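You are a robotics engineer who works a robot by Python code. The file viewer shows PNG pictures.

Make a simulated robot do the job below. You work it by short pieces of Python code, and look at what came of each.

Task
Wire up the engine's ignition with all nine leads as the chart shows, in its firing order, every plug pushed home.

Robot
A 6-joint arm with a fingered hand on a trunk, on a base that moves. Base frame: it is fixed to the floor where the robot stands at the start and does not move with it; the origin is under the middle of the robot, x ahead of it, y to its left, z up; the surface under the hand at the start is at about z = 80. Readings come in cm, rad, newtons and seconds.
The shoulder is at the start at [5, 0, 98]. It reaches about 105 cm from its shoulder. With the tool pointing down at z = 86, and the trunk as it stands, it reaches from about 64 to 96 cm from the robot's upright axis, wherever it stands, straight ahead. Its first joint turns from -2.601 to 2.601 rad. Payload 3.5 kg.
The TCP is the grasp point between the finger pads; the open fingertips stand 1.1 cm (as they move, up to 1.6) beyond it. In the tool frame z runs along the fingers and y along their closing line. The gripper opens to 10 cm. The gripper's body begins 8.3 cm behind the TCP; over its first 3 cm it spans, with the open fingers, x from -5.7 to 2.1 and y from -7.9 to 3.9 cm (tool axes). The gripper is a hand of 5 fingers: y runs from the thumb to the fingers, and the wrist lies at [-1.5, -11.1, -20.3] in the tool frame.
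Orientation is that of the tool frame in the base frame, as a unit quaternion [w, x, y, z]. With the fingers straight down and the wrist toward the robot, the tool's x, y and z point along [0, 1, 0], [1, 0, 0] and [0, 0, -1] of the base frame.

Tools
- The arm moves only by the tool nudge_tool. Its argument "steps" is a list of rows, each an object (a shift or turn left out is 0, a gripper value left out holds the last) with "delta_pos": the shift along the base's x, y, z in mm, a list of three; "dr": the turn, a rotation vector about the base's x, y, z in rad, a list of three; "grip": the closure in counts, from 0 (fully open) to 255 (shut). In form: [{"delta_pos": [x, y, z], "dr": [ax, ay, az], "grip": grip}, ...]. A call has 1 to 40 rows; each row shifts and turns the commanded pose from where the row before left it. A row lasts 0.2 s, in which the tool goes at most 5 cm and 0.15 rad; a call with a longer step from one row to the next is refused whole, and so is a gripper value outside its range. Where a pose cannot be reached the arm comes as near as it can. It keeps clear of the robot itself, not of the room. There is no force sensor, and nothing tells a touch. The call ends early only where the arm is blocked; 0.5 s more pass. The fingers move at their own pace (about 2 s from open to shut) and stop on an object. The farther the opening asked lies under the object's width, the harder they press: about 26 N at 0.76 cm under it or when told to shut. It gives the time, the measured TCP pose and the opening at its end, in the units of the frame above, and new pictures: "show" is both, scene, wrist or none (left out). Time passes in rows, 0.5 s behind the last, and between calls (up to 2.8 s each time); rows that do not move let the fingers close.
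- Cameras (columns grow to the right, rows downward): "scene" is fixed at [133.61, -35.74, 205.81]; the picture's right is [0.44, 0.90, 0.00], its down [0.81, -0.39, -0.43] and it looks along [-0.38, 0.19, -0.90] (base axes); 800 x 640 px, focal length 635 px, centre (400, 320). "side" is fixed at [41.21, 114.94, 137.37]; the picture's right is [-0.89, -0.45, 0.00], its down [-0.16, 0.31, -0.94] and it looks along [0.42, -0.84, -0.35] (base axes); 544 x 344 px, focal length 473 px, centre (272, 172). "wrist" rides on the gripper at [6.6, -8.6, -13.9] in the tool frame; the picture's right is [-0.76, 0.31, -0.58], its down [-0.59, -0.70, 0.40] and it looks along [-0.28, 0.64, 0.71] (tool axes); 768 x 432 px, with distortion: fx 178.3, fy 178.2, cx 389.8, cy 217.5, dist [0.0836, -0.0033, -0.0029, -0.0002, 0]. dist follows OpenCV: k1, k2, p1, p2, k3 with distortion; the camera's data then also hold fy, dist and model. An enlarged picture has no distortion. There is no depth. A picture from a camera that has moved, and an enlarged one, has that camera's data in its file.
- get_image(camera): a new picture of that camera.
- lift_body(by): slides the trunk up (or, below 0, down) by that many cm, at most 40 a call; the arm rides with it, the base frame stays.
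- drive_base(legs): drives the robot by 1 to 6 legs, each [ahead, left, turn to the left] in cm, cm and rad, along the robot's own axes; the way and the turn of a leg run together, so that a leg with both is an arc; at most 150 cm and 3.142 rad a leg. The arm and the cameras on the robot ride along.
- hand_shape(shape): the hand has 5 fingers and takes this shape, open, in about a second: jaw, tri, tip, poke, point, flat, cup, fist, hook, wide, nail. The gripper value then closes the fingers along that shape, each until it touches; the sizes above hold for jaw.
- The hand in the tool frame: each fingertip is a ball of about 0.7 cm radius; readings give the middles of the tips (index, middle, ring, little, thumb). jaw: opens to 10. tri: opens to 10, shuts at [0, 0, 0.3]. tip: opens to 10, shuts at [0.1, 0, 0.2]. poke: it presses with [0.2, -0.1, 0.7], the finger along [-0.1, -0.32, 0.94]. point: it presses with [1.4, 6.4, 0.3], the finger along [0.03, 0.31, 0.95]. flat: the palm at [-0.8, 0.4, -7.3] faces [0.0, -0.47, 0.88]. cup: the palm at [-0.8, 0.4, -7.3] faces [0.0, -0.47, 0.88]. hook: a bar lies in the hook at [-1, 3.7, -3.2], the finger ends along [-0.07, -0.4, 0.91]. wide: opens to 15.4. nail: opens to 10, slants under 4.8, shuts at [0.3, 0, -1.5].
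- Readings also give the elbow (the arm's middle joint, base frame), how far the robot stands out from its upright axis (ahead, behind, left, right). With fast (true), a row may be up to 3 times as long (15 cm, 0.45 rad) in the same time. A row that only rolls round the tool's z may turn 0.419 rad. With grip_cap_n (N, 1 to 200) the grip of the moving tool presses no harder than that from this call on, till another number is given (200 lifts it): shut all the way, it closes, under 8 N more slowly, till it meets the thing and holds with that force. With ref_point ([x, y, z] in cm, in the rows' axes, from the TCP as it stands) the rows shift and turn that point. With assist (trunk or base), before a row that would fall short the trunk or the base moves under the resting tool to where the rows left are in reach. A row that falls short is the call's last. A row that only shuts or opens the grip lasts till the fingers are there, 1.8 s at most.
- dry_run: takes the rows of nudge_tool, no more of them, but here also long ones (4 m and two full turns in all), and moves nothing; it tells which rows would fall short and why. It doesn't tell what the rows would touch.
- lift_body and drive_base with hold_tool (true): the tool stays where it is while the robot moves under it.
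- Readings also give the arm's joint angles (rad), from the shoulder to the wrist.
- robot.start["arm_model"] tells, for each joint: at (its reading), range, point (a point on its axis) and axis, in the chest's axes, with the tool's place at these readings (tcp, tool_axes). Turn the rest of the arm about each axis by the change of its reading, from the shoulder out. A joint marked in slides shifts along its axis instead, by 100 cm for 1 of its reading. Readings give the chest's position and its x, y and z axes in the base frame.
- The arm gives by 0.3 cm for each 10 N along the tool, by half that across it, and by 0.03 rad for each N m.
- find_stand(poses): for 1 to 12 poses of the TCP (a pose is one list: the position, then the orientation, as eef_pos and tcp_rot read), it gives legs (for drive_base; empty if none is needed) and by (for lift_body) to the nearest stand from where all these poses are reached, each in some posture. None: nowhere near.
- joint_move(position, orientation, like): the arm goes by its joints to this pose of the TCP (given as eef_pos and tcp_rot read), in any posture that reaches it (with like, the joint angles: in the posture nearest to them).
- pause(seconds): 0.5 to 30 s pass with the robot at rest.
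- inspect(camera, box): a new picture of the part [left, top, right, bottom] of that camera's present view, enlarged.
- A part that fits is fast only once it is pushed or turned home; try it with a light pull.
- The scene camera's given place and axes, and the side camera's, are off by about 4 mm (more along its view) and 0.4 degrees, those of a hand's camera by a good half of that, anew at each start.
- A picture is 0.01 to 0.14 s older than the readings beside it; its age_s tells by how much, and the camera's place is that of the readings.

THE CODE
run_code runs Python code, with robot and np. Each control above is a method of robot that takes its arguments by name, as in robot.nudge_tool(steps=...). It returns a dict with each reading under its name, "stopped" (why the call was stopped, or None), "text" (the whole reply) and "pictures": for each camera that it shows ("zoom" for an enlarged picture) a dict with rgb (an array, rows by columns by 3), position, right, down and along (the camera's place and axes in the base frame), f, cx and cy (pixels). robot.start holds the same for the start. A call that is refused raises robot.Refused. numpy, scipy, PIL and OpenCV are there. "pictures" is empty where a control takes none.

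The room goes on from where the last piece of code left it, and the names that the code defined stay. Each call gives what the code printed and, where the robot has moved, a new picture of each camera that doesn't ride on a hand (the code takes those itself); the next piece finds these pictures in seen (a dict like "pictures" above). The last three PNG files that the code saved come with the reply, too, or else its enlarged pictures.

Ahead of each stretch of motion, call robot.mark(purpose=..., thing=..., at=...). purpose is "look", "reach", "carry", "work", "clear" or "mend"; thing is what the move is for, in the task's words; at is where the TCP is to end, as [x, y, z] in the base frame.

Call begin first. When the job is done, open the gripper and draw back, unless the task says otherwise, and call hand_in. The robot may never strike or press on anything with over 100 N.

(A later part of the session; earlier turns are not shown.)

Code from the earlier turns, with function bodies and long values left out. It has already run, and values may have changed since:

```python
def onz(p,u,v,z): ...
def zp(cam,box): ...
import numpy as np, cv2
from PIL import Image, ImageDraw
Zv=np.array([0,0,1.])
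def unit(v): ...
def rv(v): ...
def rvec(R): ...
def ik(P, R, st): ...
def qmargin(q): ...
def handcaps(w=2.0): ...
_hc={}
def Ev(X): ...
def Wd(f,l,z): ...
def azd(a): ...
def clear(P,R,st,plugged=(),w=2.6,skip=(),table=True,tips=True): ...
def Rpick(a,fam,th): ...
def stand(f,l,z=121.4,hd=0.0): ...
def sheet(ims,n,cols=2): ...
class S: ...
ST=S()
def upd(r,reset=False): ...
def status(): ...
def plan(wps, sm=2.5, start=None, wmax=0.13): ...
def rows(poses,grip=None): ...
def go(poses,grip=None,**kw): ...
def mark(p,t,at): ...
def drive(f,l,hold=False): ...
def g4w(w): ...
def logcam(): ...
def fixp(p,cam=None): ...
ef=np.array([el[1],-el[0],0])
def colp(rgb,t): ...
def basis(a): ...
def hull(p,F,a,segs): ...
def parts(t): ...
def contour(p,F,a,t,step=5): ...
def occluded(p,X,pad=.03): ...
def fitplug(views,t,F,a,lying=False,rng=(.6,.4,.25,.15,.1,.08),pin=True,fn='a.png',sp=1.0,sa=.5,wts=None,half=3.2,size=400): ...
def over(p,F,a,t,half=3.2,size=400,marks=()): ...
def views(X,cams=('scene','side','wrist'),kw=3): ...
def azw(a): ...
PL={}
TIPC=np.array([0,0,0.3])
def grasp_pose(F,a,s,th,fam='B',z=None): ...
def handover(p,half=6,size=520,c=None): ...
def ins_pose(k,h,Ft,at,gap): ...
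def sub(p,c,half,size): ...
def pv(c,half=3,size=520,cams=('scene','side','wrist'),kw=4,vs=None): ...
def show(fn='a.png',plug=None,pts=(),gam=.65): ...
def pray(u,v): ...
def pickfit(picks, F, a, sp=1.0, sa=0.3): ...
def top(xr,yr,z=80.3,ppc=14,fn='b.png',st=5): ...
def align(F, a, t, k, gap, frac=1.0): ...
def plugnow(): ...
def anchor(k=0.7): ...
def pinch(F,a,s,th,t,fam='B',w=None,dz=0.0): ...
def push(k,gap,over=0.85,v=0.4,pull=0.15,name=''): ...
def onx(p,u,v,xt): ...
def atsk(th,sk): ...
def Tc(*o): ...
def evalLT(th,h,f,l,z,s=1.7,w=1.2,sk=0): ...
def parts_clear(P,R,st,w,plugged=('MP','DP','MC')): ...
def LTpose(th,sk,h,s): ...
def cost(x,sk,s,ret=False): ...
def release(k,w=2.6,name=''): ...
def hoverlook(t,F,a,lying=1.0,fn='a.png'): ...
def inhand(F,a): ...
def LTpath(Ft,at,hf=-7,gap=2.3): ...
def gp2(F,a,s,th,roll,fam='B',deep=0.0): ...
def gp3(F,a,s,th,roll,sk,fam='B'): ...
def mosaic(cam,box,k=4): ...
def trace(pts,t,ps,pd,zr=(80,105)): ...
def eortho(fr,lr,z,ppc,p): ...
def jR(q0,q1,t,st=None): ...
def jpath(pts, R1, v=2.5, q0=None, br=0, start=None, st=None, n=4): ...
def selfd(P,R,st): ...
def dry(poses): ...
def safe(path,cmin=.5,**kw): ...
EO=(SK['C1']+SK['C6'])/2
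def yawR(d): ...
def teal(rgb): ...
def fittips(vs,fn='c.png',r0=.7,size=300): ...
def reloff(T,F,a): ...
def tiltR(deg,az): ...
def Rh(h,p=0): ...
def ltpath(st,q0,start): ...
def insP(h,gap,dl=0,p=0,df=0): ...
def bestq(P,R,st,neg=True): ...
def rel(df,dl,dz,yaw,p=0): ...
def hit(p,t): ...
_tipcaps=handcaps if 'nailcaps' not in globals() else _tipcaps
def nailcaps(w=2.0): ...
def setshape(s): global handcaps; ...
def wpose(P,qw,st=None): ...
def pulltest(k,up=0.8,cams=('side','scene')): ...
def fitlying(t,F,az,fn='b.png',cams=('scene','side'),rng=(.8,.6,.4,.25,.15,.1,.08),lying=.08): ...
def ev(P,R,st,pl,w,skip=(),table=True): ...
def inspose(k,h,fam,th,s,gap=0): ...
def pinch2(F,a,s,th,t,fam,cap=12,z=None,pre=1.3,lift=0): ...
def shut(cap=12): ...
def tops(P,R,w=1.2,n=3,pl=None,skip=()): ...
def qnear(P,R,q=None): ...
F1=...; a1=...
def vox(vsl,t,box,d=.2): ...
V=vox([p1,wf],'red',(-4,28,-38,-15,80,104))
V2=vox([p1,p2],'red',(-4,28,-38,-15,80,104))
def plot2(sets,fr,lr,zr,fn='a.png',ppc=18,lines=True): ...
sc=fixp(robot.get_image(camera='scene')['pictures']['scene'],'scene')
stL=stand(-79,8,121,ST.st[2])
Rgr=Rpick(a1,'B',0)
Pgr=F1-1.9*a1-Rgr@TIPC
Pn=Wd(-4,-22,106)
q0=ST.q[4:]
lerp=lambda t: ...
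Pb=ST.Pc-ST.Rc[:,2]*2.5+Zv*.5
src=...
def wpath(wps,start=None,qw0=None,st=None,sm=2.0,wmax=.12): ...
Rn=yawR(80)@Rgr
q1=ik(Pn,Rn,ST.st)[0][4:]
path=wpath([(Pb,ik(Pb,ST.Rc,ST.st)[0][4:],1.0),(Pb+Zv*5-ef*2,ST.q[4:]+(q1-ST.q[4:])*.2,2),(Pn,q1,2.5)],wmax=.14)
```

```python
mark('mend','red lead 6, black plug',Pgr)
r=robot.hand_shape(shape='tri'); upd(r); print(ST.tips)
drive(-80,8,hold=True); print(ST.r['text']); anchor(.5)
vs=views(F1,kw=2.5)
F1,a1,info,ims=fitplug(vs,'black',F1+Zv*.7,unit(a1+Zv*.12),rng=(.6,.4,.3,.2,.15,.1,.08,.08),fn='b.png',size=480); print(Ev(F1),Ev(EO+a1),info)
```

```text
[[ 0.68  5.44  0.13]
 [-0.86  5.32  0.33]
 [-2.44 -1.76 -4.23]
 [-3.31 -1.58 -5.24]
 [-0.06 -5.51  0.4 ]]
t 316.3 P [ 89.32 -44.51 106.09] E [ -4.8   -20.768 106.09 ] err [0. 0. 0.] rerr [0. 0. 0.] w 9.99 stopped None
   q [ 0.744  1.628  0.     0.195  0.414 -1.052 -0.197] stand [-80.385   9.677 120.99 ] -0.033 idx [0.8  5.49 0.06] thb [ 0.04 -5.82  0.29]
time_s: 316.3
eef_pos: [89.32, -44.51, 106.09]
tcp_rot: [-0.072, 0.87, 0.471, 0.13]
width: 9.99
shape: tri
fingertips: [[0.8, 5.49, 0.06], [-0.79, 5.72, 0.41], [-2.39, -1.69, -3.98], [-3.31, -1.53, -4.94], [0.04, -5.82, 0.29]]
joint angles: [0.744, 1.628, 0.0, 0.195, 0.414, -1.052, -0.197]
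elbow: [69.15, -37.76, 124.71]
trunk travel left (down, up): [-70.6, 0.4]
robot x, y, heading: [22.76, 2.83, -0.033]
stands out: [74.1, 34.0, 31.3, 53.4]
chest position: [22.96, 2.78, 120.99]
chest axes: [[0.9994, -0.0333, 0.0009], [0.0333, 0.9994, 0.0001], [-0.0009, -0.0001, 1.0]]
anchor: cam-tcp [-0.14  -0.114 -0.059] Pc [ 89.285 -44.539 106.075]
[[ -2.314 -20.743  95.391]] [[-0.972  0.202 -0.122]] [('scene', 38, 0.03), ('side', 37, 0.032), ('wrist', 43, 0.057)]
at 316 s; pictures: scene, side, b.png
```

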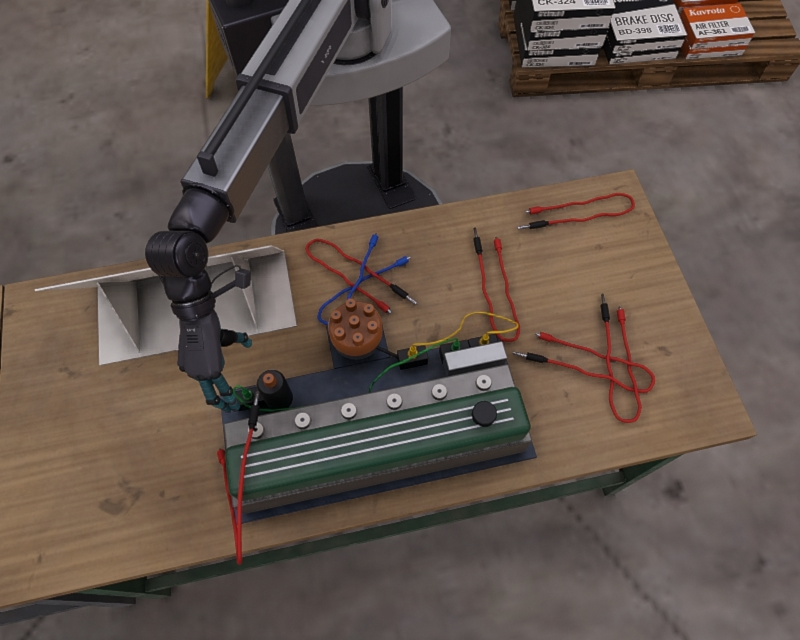

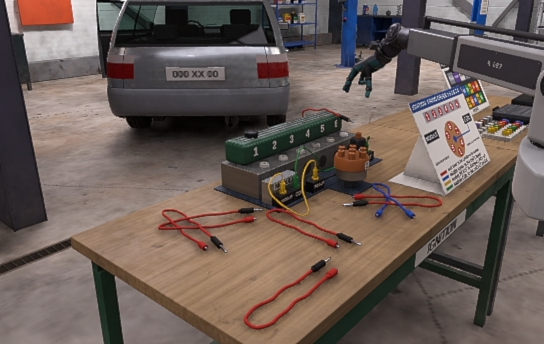

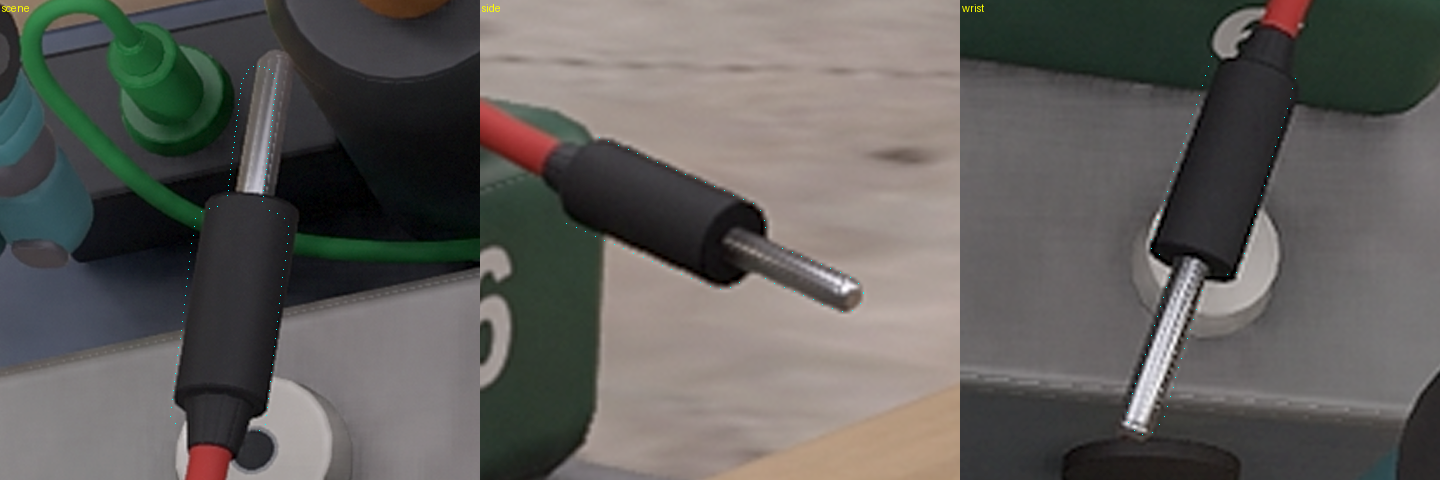

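```python
src='''
def tricaps(w=2.0):
    C=[c for c in _tipcaps(w) if c[0] not in('idx','mid')]
    for n,x in(('idx',.65),('mid',-.85)):
        C+=[(n,(a[0]*.5+x,a[1],a[2]),(b[0]*.5+x,b[1],b[2]),r) for m,a,b,r in _tipcaps(w) if m=='idx']
    return C
def setshape(s):
    global handcaps
    ST.shape=s; handcaps={'nail':nailcaps,'tri':tricaps}.get(s,_tipcaps); _hc.clear()
'''
open('lib15.py','w').write(src); exec(src); setshape('tri')
Rgr=Rpick(a1,'B',7); Pgr=F1-1.85*a1+Zv*.1-Rgr@TIPC
q1=ik(Pgr,Rgr,ST.st)[0]; print(q1.round(2)); q0=ST.q[4:]; lerp=lambda t:q0+(q1[4:]-q0)*t
path=wpath([(Pgr+Zv*4.5,lerp(1),2.5),(Pgr,q1[4:],1.0)],wmax=.14)
if safe(path,.8,w=3.2):
    mark('mend','red lead 6, black plug',Pgr)
    go(path,grip=g4w(3.0)); print(ST.tips)
    pv(ST.P,4,size=520,kw=2.2); show('a.png',(F1,a1,'black'),pts=[ST.P+ST.R@t-Zv*.1 for t in ST.tips[[0,1,4]]]); inhand(F1,a1)
```

```text
[ 0.47  1.51  0.    0.31 -0.65 -1.49  1.56]
rows 19 clear (2.26, 'cover', 'thb', 18) qmargin (np.float64(0.128), 18, array([ 0.47,  1.51,  0.  ,  0.31, -0.65, -1.49,  1.56])) jump 0.14 qend [ 0.47  1.51  0.    0.31 -0.65 -1.49  1.56]
   self 4.26
t 320.9 P [ 93.62 -45.68  95.87] E [ -0.346 -20.899  95.87 ] err [ 0.217  0.171 -0.148] rerr [-0.003 -0.005 -0.   ] w 3.01 stopped None
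   q [ 0.466  1.508  0.     0.305 -0.648 -1.482  1.566] stand [-80.356   9.725 121.04 ] -0.033 idx [0.8  2.22 0.35] thb [ 0.02 -2.26  0.36]
[[ 0.8   2.22  0.35]
 [-0.9   2.27  0.4 ]
 [-2.36 -1.7  -4.19]
 [-3.3  -1.47 -4.86]
 [ 0.02 -2.26  0.36]]
Ft [-1.961  0.248  0.337] at [-0.993  0.     0.116] theta 6.7 grip s 2.35 tips off axis [ 0.034 -0.267  0.292]
at 321 s; pictures: scene, side, a.png
```

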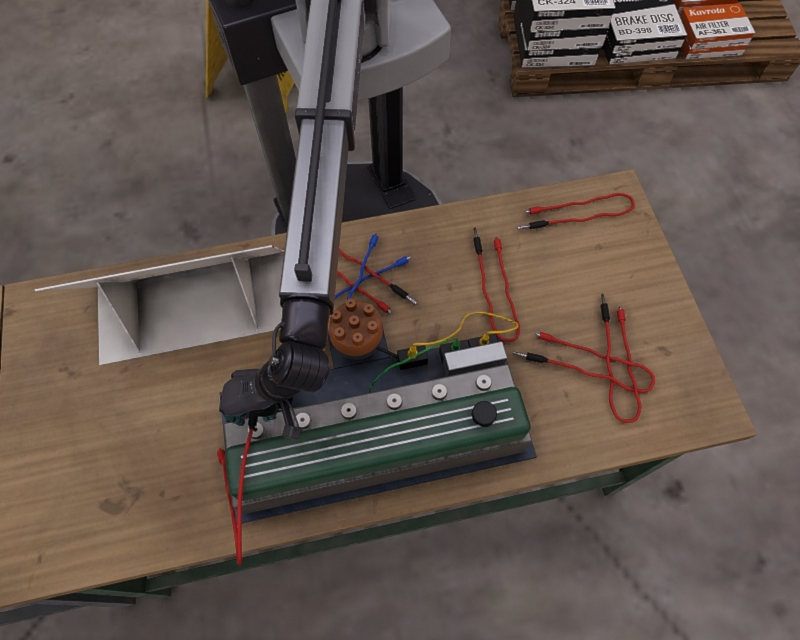

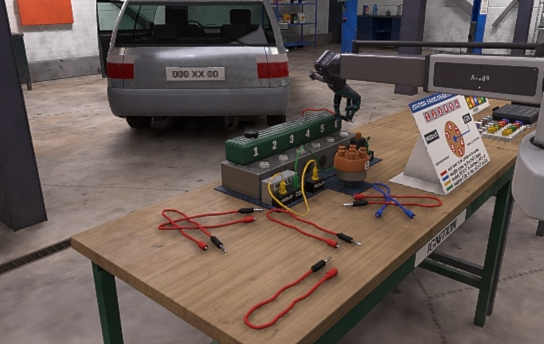

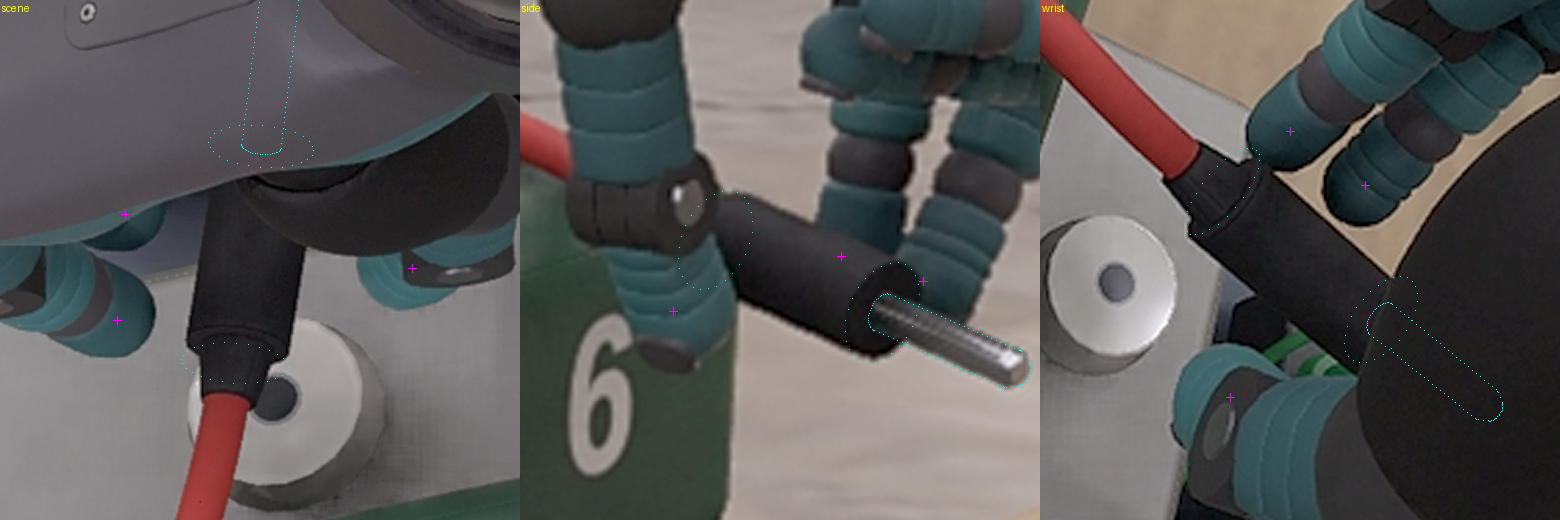

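```python
P1=ST.Pc+Zv*.14+a1*.15+ST.Rc[:,1]*.08
r=robot.nudge_tool(steps=rows([(P1,ST.Rc)])+[{'grip':255},{},{}],grip_cap_n=20); ST.Pc=P1; upd(r); status(); print(ST.tips)
ST.Ft=ST.Rc.T@(F1-ST.Pc); ST.at=ST.Rc.T@a1; ST.t='black'
A_=pv(ST.P,3.2,size=390,kw=2.5,cams=('side','wrist'))
if ST.w>.8:
    P2=ST.Pc+Zv*12-ef*4
    path=plan([(ST.Pc+Zv*2-ef*.4,None,1.0),(P2,yawR(15)@ST.Rc,2.0)],sm=2)
    if safe(path,.5,w=1.2):
        mark('mend','red lead 6 to the front of the bench',Wd(-22,25,81)); go(path); print(ST.tips)
B_=pv(ST.P,3.2,size=390,kw=2.5,cams=('side','wrist')); ST.pv=A_+B_; show('a.png',plugnow()+('black',))
```

```text
t 322.8 P [ 93.27 -45.8   95.93] E [ -0.658 -21.098  95.93 ] err [ 0.036  0.06  -0.209] rerr [-0.003 -0.005 -0.   ] w 0.98 stopped None
   q [ 0.468  1.51   0.     0.304 -0.648 -1.482  1.564] stand [-80.353   9.715 121.04 ] -0.033 idx [0.88 1.21 0.24] thb [ 0.01 -1.3   0.28]
[[ 0.88  1.21  0.24]
 [-0.99  1.13  0.46]
 [-2.32 -1.85 -4.56]
 [-3.22 -1.7  -5.52]
 [ 0.01 -1.3   0.28]]
rows 10 clear (2.62, 'cover', 'idx', 0) qmargin (np.float64(0.139), 0, array([ 0.47,  1.51,  0.  ,  0.3 , -0.65, -1.49,  1.55])) jump 0.06 qend [ 0.5   1.67  0.    0.24 -0.6  -1.44  1.23]
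   self 6.66
t 325.3 P [ 89.44 -44.89 107.98] E [ -4.595 -21.11  107.98 ] err [ 0.095  0.034 -0.159] rerr [ 0.004 -0.002 -0.001] w 0.94 stopped None
   q [ 0.496  1.672  0.     0.241 -0.602 -1.445  1.23 ] stand [-80.363   9.713 121.04 ] -0.033 idx [0.88 1.21 0.24] thb [ 0.05 -1.14  0.38]
[[ 0.88  1.21  0.24]
 [-0.86  1.14  0.43]
 [-2.28 -1.96 -5.47]
 [-3.23 -1.71 -6.18]
 [ 0.05 -1.14  0.38]]
at 325 s; pictures: scene, side, a.png
```

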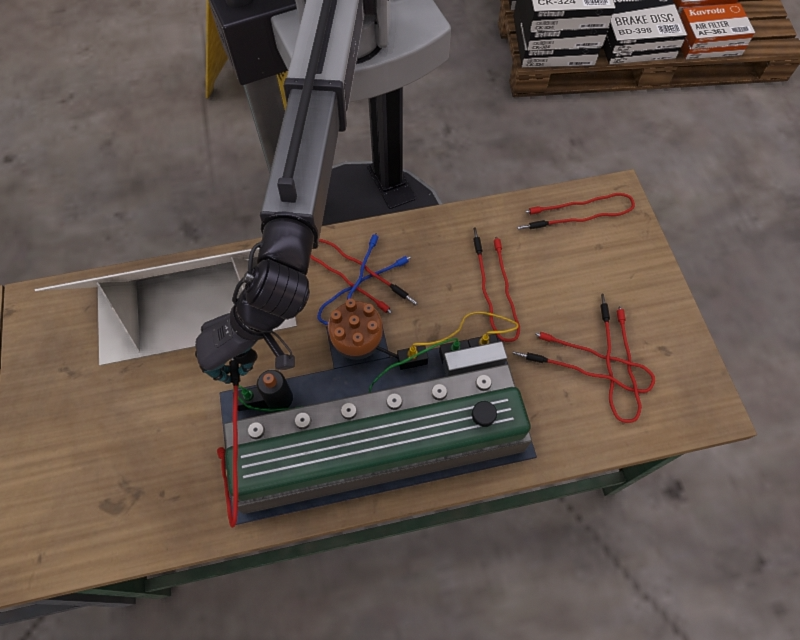

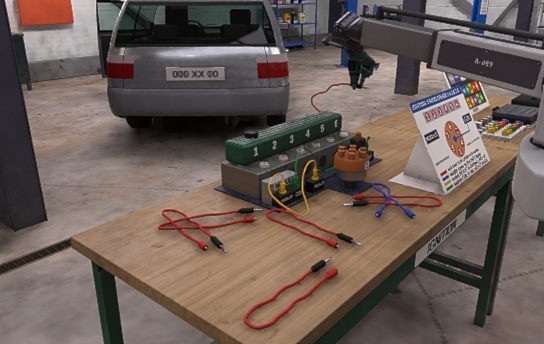

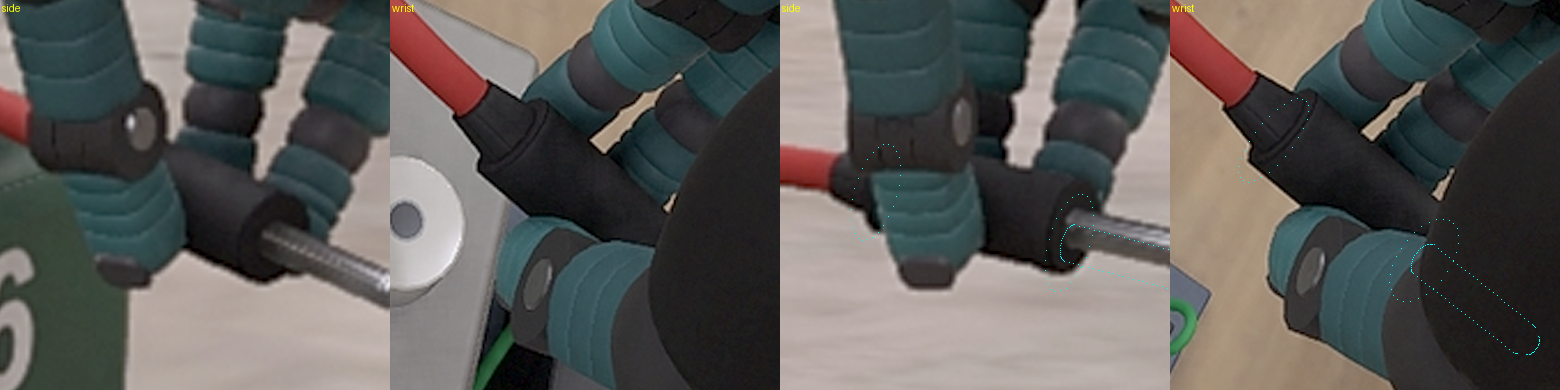

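```python
P2=Wd(-9,-24,131); R2=yawR(35)@ST.Rc
path=plan([(P2,R2,2.6)],sm=2.5)
if safe(path,.5,w=1.2):
    go(path)
    p1=fixp(zp('scene',[100,280,360,488]),'scene'); p2=fixp(zp('side',[270,10,430,160]),'side')
    sheet([Image.fromarray(p1['rgb']),Image.fromarray(p2['rgb']).resize((1012,640))],'a.png',2)
```

```text
rows 12 clear (13.59, 'cover', 'idx', 0) qmargin (np.float64(0.398), 11, array([ 0.64,  2.01,  0.  ,  0.23, -0.28, -1.42,  0.43])) jump 0.09 qend [ 0.64  2.01  0.    0.23 -0.28 -1.42  0.43]
   self 5.24
t 328.6 P [ 84.53 -46.37 130.89] E [ -9.022 -23.698 130.89 ] err [ 0.049  0.299 -0.11 ] rerr [-0.005  0.001 -0.002] w 0.94 stopped None
   q [ 0.628  2.009  0.     0.23  -0.288 -1.426  0.436] stand [-80.392   9.706 121.04 ] -0.033 idx [0.77 1.21 0.22] thb [-0.09 -1.27  0.3 ]
at 329 s; pictures: scene, side
```

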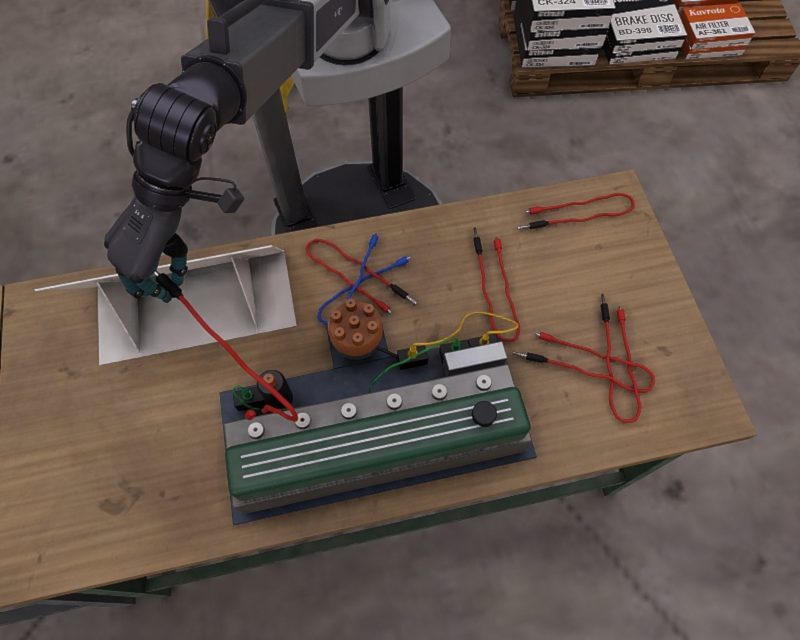

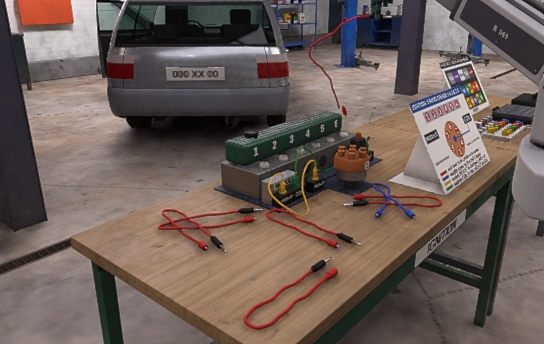

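```python
V=vox([p1,p2],'red',(-12,16,-30,-2,92,135),d=.25)
plot2([(V,'red')],(-15,25),(-35,0),(90,135),ppc=16)
sheet([Image.fromarray(p1['rgb']),Image.fromarray(p2['rgb']).resize((1012,640))],'b.png',2)
print(Ev(plugnow()[0]),Ev(EO+plugnow()[1]))
```

```text
[[-10.374 -24.982 130.252]] [[-0.779 -0.615 -0.122]]
at 329 s; pictures: a.png
```

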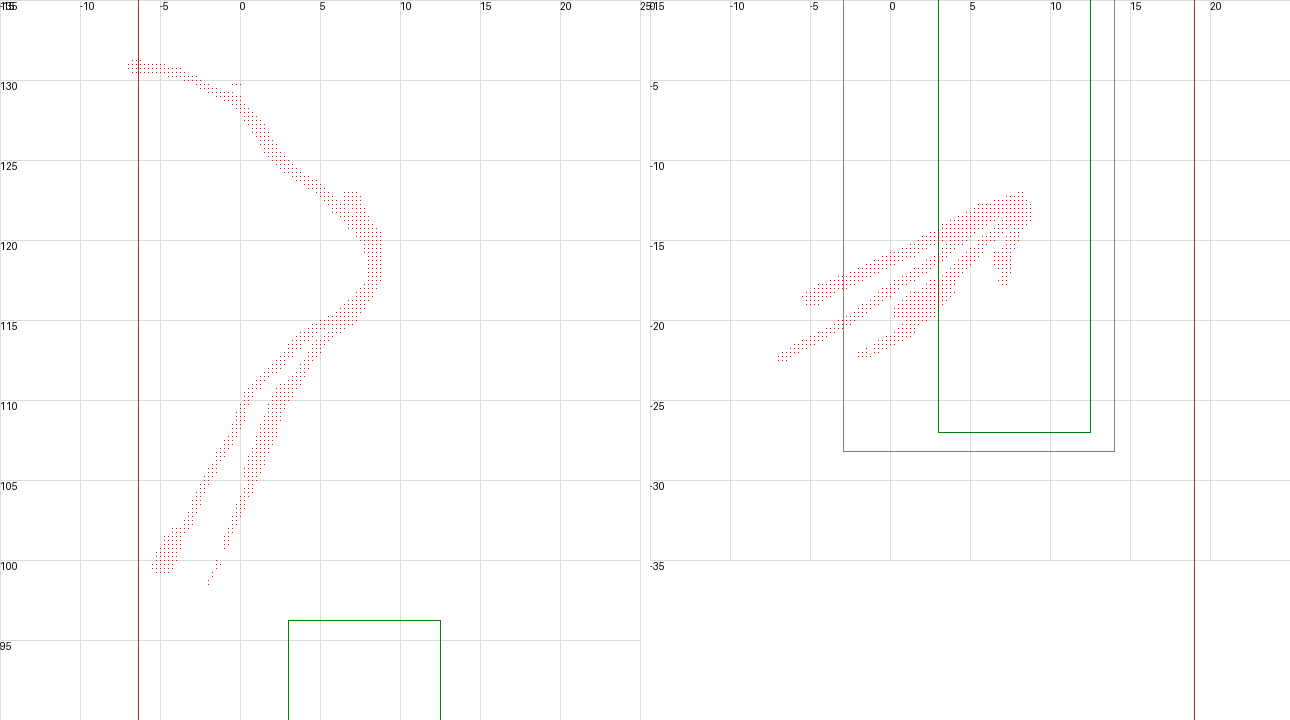

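```python
from scipy.optimize import minimize
N=48; ds=1.0
k0=np.zeros(N); k0[21:27]=-np.pi/6
def shape(d,ph0,kr=k0):
    ph=ph0+np.cumsum(kr+d); xy=np.cumsum(np.stack([np.cos(ph),np.sin(ph)],1)*ds,0); return xy,ph
def solve(Lc,mp,ph0,d0=None,kr=k0,floor=None):
    def E(d):
        xy,ph=shape(d,ph0,kr); pz=xy[-1,1]+2*np.sin(ph[-1]); e=.5*Lc**3*(d@d)/ds+xy[:,1].sum()*ds+mp*pz
        if floor is not None: e+=200*min(0,xy[-1,1]+4.3*np.sin(ph[-1])-floor)**2
        return e
    return minimize(E,np.zeros(N) if d0 is None else d0,method='L-BFGS-B').x
def obs(d,ph0):
    xy,ph=shape(d,ph0); i=xy[:,0].argmax(); tip=xy[-1]+4.3*np.array([np.cos(ph[-1]),np.sin(ph[-1])]); return xy[i],tip,np.degrees(ph[-1])
for mp in (5,10,20,30):
    for Lc in (16,19,22,25,28):
        d=solve(Lc,mp,np.radians(2)); print(mp,Lc,[np.round(x,1) for x in obs(d,np.radians(2))])
print('seen: U (17.6,-12.5) tip (1.5..5,-33.5)')
```

```text
5 16 [array([ 19.6, -11. ]), array([ -2.5, -28.9]), np.float64(-134.9)]
5 19 [array([21.2, -7.6]), array([ -3.7, -21.2]), np.float64(-148.8)]
5 22 [array([21.9, -5.3]), array([ -4.4, -15.8]), np.float64(-158.1)]
5 25 [array([22.2, -4.9]), array([ -4.7, -12.2]), np.float64(-164.0)]
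5 28 [array([22.3, -3.9]), array([-4.9, -9.9]), np.float64(-167.9)]
10 16 [array([ 19.4, -11.4]), array([  0.3, -32.5]), np.float64(-123.5)]
10 19 [array([21.3, -8.7]), array([ -1.2, -25.1]), np.float64(-137.0)]
10 22 [array([22.1, -6.1]), array([ -2.4, -19.4]), np.float64(-147.4)]
10 25 [array([22.3, -4.5]), array([ -3.4, -15.3]), np.float64(-155.0)]
10 28 [array([22.4, -3.6]), array([ -4. , -12.4]), np.float64(-160.6)]
20 16 [array([ 18.7, -13.6]), array([  3.5, -36.4]), np.float64(-111.2)]
20 19 [array([21. , -9.4]), array([  2.3, -29.8]), np.float64(-123.0)]
20 22 [array([22.1, -6.3]), array([  0.8, -24.2]), np.float64(-133.3)]
20 25 [array([22.5, -4.3]), array([ -0.7, -19.8]), np.float64(-141.8)]
20 28 [array([22.6, -3.2]), array([ -1.9, -16.4]), np.float64(-149.0)]
30 16 [array([ 17.8, -14.6]), array([  4.9, -38.7]), np.float64(-104.8)]
30 19 [array([ 20.6, -10.5]), array([  4.3, -32.7]), np.float64(-114.9)]
30 22 [array([22., -7.]), array([  3. , -27.2]), np.float64(-124.5)]
30 25 [array([22.5, -4.6]), array([  1.5, -22.8]), np.float64(-133.0)]
30 28 [array([22.7, -3.1]), array([ -0.1, -19.2]), np.float64(-140.5)]
seen: U (17.6,-12.5) tip (1.5..5,-33.5)
at 329 s; pictures: none, as the robot has not moved
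```

```python
Lc,mp=15.5,12
d=solve(Lc,mp,np.radians(2)); print('hang',[np.round(x,1) for x in obs(d,np.radians(2))],'moment',round(Lc**3*d[0],0))
im=Image.new('RGB',(1400,560),'white'); dr=ImageDraw.Draw(im)
def draw(d,ph0,ox,c):
    xy,ph=shape(d,ph0); tip=xy[-1]+4.3*np.array([np.cos(ph[-1]),np.sin(ph[-1])]); P_=np.vstack([[0,0],xy]); dr.line([(ox+10*x,280-10*y) for x,y in P_],fill=c,width=3); dr.line([(ox+10*xy[-1,0],280-10*xy[-1,1]),(ox+10*tip[0],280-10*tip[1])],fill='black',width=7)
    print(c,'apex',xy[:,1].max().round(1),'tip',tip.round(1),'end angle',round(np.degrees(ph[-1])),'moment',round(Lc**3*d[0]))
for fl,c in((-16,'red'),(-10,'orange'),(None,'blue')):
    d=solve(Lc,mp,np.pi/2,d0=np.r_[np.full(20,-.06),np.zeros(28)],floor=fl); draw(d,np.pi/2,300,c)
    d=solve(Lc,mp,np.pi/2,d0=np.r_[np.full(20,.1),np.zeros(28)],floor=fl); draw(d,np.pi/2,1000,c)
for z_,ph0 in ((-3,0),(-8,0),(-14,0),(-6,45),(-14,45)):
    d=solve(Lc,mp,np.radians(ph0),floor=z_); print('lift',z_,ph0,'moment',round(Lc**3*d[0]))
dr.line([(0,440),(1400,440)],fill='brown'); im.save('a.png')
```

```text
hang [array([ 18.8, -13.4]), array([  1.4, -34.8]), np.float64(-117.9)] moment -521.0
red apex 9.4 tip [  4.4 -16. ] end angle -117 moment -550
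red apex 17.0 tip [-5. -9.] end angle -80 moment 437
orange apex 12.0 tip [ -1.1 -10. ] end angle -134 moment -450
orange apex 17.0 tip [-5. -9.] end angle -80 moment 437
blue apex 7.1 tip [  6.5 -19.3] end angle -111 moment -630
blue apex 17.0 tip [-5. -9.] end angle -80 moment 437
lift -3 0 moment -436
lift -8 0 moment -436
lift -14 0 moment -437
lift -6 45 moment -546
lift -14 45 moment -554
at 329 s; pictures: a.png
```

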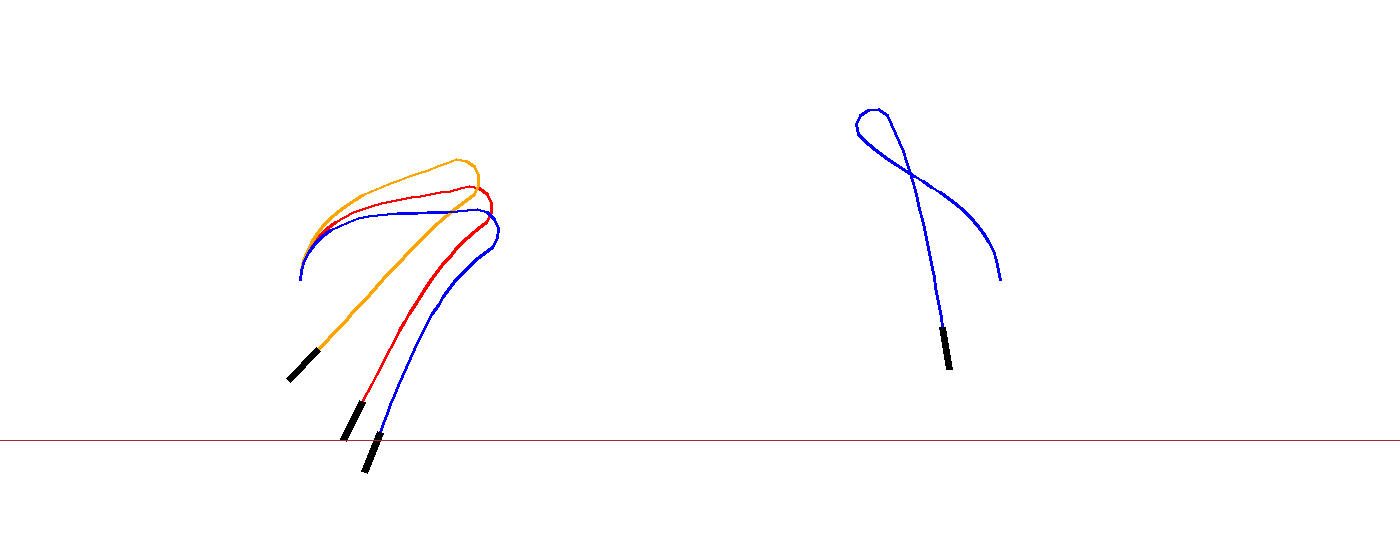

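```python
mark('mend','red lead 6 to the front of the bench',Wd(-21,26,81))
Rsd=Rpick(azd(-75),'B',7)
drive(-87,12); anchor(.5)
P2=Wd(-25,27,131); q1=ik(P2,Rsd,ST.st)[0]; print(q1.round(2))
path=plan([(Wd(-19,-5,133.5),rv(rvec(Rsd@ST.Rc.T)*.4)@ST.Rc,3.0),(Wd(-24,20,133.5),rv(rvec(Rsd@ST.Rc.T)*.9)@ST.Rc,3.0),(Wd(-26,26,122),Rsd,2.2)],sm=4,wmax=.1)
if safe(path,2,w=1.2):
    go(path)
    p1=fixp(zp('scene',[380,130,640,338]),'scene'); p2=fixp(zp('side',[230,20,440,250]),'side')
    sheet([Image.fromarray(p1['rgb']),Image.fromarray(p2['rgb']).resize((1012,640))],'a.png',2)
```

```text
t 330.9 P [ 78.63 -42.67 130.97] E [-15.624 -21.481 130.97 ] err [0. 0. 0.] rerr [0. 0. 0.] w 0.99 stopped None
   q [ 0.628  2.009  0.     0.23  -0.286 -1.426  0.436] stand [-87.042  11.993 120.99 ] -0.035 idx [0.77 1.21 0.22] thb [-0.12 -1.32  0.3 ]
anchor: cam-tcp [ 0.161 -0.25  -0.169] Pc [ 78.67  -42.732 130.928]
[-0.05  2.14  0.    0.08 -0.09 -1.49 -0.07]
rows 25 clear (25.95, 'chart', 'thb', 0) qmargin (np.float64(0.153), 24, array([-0.04,  2.  ,  0.  ,  0.03, -0.09, -1.35, -0.07])) jump 0.05 qend [-0.04  2.    0.    0.03 -0.09 -1.35 -0.07]
   self 3.88
t 338.1 P [ 79.68   5.81 122.02] E [-25.95   25.898 122.02 ] err [ 0.025 -0.111  0.02 ] rerr [ 0.     0.001 -0.002] w 0.58 stopped None
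   q [-0.033  2.002  0.     0.031 -0.08  -1.354 -0.075] stand [-86.852  12.101 121.11 ] -0.035 idx [0.74 1.03 0.38] thb [-0.04 -0.74  0.13]
at 339 s; pictures: scene, side
```

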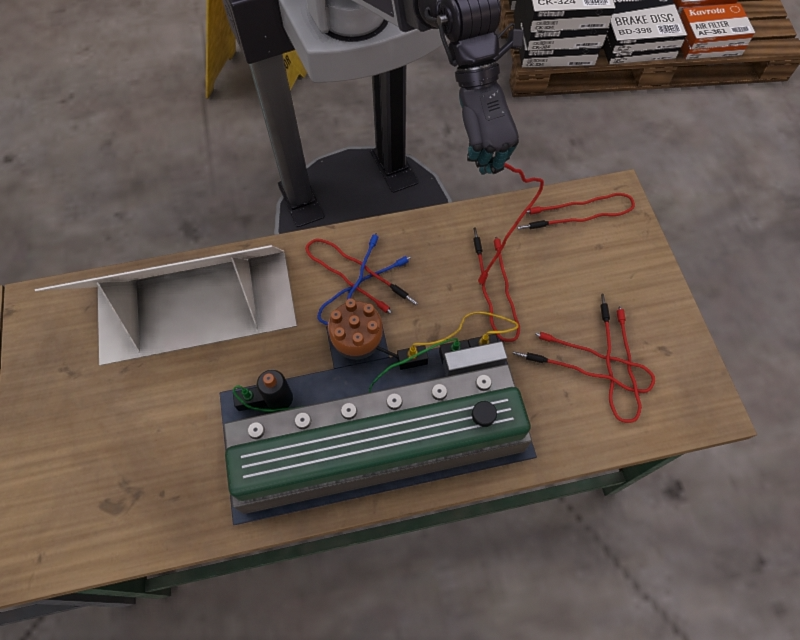

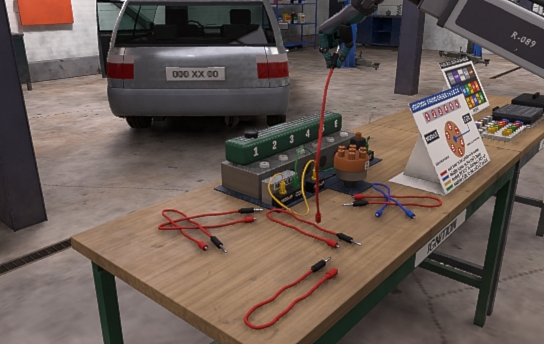

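```python
print(ST.tips)
pv(ST.P,5,size=520,kw=2); show('a.png',plugnow()+('black',))
sheet([Image.fromarray(p1['rgb']),Image.fromarray(p2['rgb']).resize((1012,640))],'b.png',2)
```

```text
[[ 0.74  1.03  0.38]
 [-0.89  0.41  0.38]
 [-2.17 -1.91 -5.62]
 [-3.24 -1.69 -6.29]
 [-0.04 -0.74  0.13]]
at 339 s; pictures: a.png
```

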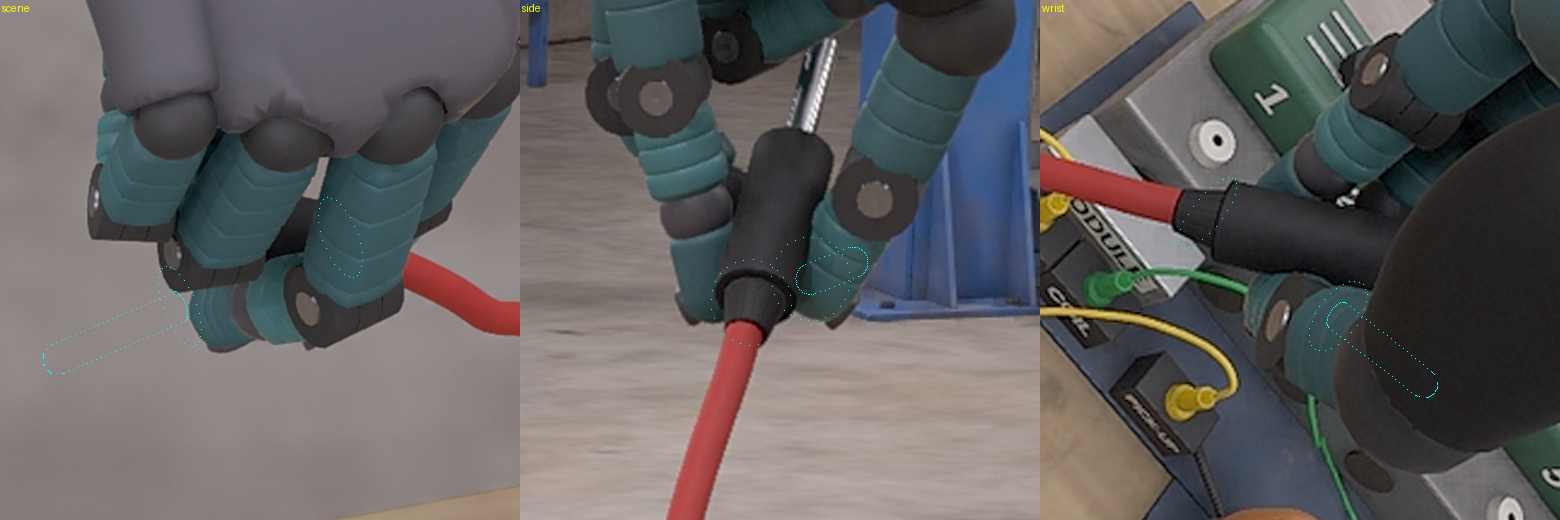

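```python
Fr=None
V=vox([p1,p2],'red',(-34,-18,20,50,81,124),d=.25); 
for z in (82,84,86,90,95,100,105,110,115,120):
    s=V[np.abs(V[:,2]-z)<.3]; print(z,s.mean(0).round(1) if len(s) else None,s.std(0).round(1) if len(s) else None)
F2,a2=pickfit([(-4.5,743,326),(-3.6,757,290),(0,797,150),(None,822,55),(-4.5,1180,204),(-3.6,1222,214),(None,1380,247)],ST.P+Zv*2,unit(azd(-75)+Zv),sp=2,sa=1); inhand(F2,a2); print(Ev(EO+a2))
```

```text
82 [-28.2  32.   82. ] [3.2 2.9 0.2]
84 [-27.7  31.8  84. ] [2.9 2.6 0.2]
86 [-27.6  32.3  86. ] [1.3 1.7 0.2]
90 [-26.6  33.6  90. ] [2.7 6.5 0.2]
95 [-29.   35.5  95. ] [2.7 3.8 0.2]
100 [-30.5  38.3 100. ] [2.8 3.8 0.2]
105 [-32.3  40.6 105. ] [0.3 0.3 0.2]
110 [-29.7  36.1 110. ] [0.2 0.4 0.2]
115 [-28.4  33.2 115. ] [0.2 0.3 0.2]
120 [-27.   29.5 119.8] [0. 0. 0.]
resid [0.01, 0.07, 0.08, 0.03, 0.05, 0.03, 0.14]
Ft [-1.256  0.135 -1.992] at [-0.828  0.057 -0.558] theta -34.0 grip s 2.58 tips off axis [-0.532  0.156  0.805]
[[ 0.25  -0.714  0.655]]
at 339 s; pictures: none, as the robot has not moved
```

```python
Rend=Rpick(azd(-78),'B',-22)
Rmid=rv(rvec(Rend@ST.Rc.T)*.5)@ST.Rc
path=plan([(Wd(-25,17.5,122),None,1.6),(Wd(-24.5,17.5,116),None,1.8),(Wd(-21.5,22,95),Rmid,2.4)],sm=3,wmax=.1)
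if safe(path,1.5,w=1.2):
    go(path)
    p1=fixp(zp('scene',[390,180,620,364]),'scene'); p2=fixp(zp('side',[240,110,420,270]),'side')
    sheet([Image.fromarray(p1['rgb']),Image.fromarray(p2['rgb']).resize((1012,640))],'a.png',2)
```

```text
rows 21 clear (9.15, 'pMC', 'rng', 20) qmargin (np.float64(0.025), 12, array([ 0.15,  1.76,  0.  ,  0.01,  0.09, -1.12, -0.23])) jump 0.05 qend [ 0.16  1.45  0.    0.03  0.3  -0.84 -0.28]
   self 3.67
t 343.7 P [83.14  0.9  95.04] E [-21.437  21.934  95.04 ] err [ 0.046 -0.079  0.04 ] rerr [-0.005  0.002  0.002] w 0.14 stopped None
   q [ 0.155  1.45   0.     0.031  0.288 -0.845 -0.272] stand [-86.847  12.081 121.11 ] -0.035 idx [0.86 0.8  0.25] thb [-0.23 -0.89  0.28]
at 344 s; pictures: scene, side
```

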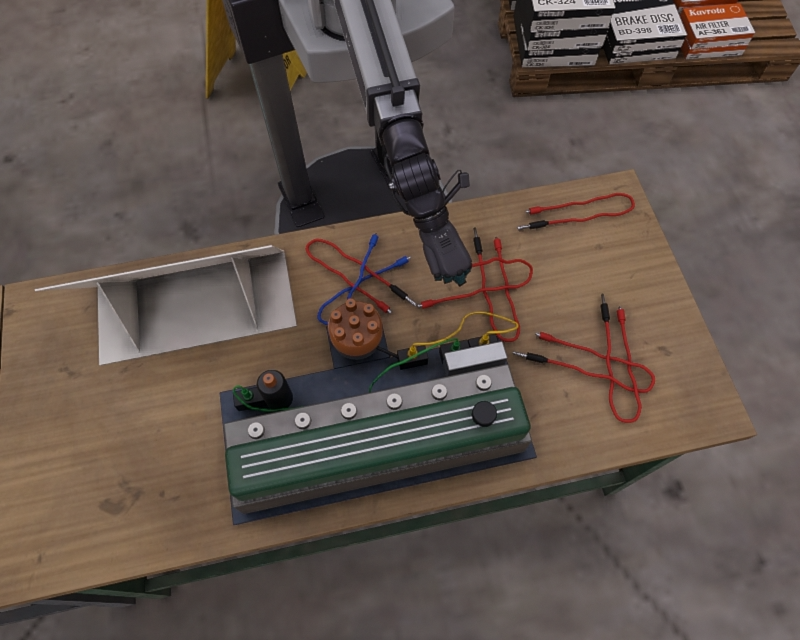

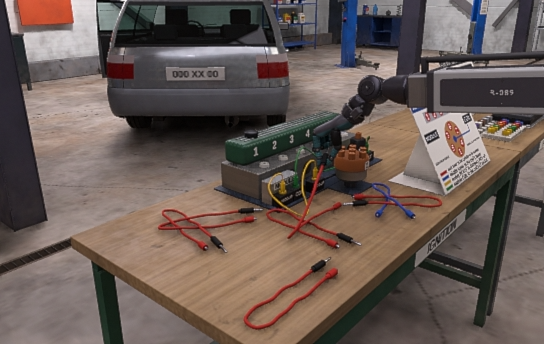

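```python
print(ST.tips)
pv(ST.P,5,size=520,kw=2); show('a.png')
sheet([Image.fromarray(p1['rgb']),Image.fromarray(p2['rgb']).resize((1012,640))],'b.png',2)
```

```text
[[ 0.86  0.8   0.25]
 [-0.91  0.39  0.18]
 [-2.17 -1.91 -5.62]
 [-3.24 -1.69 -6.29]
 [-0.23 -0.89  0.28]]
at 344 s; pictures: a.png
```

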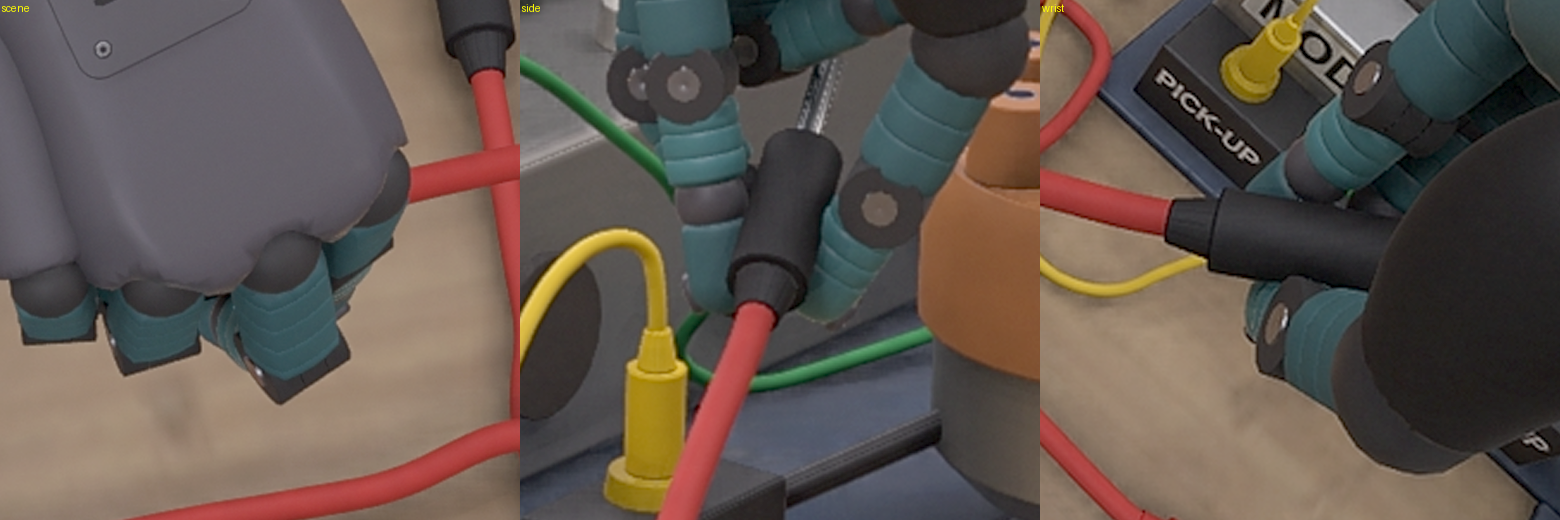

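```python
import inspect as _i
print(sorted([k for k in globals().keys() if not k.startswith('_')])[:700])
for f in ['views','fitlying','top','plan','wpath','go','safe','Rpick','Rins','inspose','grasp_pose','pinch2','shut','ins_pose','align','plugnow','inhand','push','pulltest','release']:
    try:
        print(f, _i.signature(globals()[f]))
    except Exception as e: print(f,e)
r=robot.get_image(camera='scene')
print(r['text'][:1500])
```

```text
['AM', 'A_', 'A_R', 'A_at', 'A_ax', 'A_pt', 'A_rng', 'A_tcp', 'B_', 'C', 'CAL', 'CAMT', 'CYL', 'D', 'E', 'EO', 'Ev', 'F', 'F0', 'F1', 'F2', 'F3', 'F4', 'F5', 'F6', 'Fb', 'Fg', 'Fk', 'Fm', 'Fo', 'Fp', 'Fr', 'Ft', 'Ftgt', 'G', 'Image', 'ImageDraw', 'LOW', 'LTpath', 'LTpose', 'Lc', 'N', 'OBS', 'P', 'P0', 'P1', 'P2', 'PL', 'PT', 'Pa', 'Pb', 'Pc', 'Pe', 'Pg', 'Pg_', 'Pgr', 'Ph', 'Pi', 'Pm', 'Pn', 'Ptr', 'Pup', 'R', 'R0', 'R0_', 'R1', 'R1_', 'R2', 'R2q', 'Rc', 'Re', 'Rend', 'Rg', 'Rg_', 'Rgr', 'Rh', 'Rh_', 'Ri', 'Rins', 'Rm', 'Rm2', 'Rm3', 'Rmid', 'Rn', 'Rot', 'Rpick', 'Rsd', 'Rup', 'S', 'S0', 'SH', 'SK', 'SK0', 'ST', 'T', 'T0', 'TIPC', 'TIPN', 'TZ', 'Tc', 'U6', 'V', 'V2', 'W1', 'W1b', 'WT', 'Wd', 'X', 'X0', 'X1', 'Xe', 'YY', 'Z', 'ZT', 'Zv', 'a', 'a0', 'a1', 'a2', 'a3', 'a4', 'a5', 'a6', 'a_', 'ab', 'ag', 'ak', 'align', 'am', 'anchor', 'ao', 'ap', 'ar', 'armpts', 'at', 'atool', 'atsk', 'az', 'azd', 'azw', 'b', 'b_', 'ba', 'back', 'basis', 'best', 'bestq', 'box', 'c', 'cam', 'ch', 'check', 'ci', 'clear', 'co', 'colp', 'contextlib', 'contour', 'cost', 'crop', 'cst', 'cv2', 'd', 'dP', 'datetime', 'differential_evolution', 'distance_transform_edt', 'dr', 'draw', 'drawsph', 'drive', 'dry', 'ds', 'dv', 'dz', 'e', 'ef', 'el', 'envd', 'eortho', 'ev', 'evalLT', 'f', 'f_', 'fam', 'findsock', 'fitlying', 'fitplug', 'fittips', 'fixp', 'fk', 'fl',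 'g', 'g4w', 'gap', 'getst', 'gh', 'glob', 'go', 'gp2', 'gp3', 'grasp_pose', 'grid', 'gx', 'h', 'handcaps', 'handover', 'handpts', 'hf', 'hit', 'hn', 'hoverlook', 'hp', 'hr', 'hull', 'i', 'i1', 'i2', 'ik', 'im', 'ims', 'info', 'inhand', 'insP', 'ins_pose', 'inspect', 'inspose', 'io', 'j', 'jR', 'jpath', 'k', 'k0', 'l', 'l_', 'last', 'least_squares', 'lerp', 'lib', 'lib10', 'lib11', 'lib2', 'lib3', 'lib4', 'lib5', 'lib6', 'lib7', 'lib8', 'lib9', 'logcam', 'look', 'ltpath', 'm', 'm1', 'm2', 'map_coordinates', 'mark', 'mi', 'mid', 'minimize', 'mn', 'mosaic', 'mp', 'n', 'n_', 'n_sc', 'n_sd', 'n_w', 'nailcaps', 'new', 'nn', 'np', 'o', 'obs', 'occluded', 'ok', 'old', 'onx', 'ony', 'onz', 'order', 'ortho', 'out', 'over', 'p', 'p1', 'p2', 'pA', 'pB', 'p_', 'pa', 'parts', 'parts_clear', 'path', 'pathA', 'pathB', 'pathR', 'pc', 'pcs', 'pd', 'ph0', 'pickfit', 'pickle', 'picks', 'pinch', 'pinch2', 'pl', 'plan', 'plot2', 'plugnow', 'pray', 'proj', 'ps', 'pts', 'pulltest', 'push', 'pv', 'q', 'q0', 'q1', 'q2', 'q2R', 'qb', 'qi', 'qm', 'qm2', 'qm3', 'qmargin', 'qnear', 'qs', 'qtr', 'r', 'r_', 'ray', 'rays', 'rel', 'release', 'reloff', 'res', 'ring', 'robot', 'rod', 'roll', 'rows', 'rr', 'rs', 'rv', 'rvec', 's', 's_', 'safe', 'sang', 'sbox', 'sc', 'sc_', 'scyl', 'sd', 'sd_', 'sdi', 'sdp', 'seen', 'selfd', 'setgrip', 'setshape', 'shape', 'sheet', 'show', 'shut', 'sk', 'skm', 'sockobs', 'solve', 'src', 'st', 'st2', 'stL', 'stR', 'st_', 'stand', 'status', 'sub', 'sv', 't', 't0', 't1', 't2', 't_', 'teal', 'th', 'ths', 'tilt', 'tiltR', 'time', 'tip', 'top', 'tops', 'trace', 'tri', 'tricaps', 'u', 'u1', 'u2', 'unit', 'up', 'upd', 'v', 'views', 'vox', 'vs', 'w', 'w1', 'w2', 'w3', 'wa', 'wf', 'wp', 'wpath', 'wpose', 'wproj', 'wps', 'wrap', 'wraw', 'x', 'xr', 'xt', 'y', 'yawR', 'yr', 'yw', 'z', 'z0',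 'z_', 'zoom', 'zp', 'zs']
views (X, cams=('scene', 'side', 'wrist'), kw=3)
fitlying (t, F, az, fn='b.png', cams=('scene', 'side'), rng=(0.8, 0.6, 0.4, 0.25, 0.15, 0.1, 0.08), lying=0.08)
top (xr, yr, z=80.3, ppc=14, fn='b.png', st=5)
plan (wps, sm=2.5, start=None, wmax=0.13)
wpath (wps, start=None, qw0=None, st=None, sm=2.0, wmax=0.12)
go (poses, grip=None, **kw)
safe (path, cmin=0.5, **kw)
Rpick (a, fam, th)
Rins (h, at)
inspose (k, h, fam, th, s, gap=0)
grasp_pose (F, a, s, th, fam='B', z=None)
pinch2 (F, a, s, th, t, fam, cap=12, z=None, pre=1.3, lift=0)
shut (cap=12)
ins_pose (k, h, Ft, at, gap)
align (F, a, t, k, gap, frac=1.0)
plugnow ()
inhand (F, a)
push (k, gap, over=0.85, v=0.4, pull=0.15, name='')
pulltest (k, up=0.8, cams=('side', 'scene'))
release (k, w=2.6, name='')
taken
at 344 s; pictures: none, as the robot has not moved
```

```python
r=robot.get_image(camera='scene'); Image.fromarray(r['pictures']['scene']['rgb']).save('s1.png') if r['pictures'] else print(r.keys())
r=robot.inspect(camera='scene',box=[300,100,700,420]); print(r['text']); Image.fromarray(r['pictures']['zoom']['rgb']).save('s2.png')
r=robot.inspect(camera='side',box=[100,60,400,260]); Image.fromarray(r['pictures']['zoom']['rgb']).save('s3.png')
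```

```text
2.00 times; it has an f, cx and cy of its own
at 344 s; pictures: s1.png, s2.png, s3.png
```

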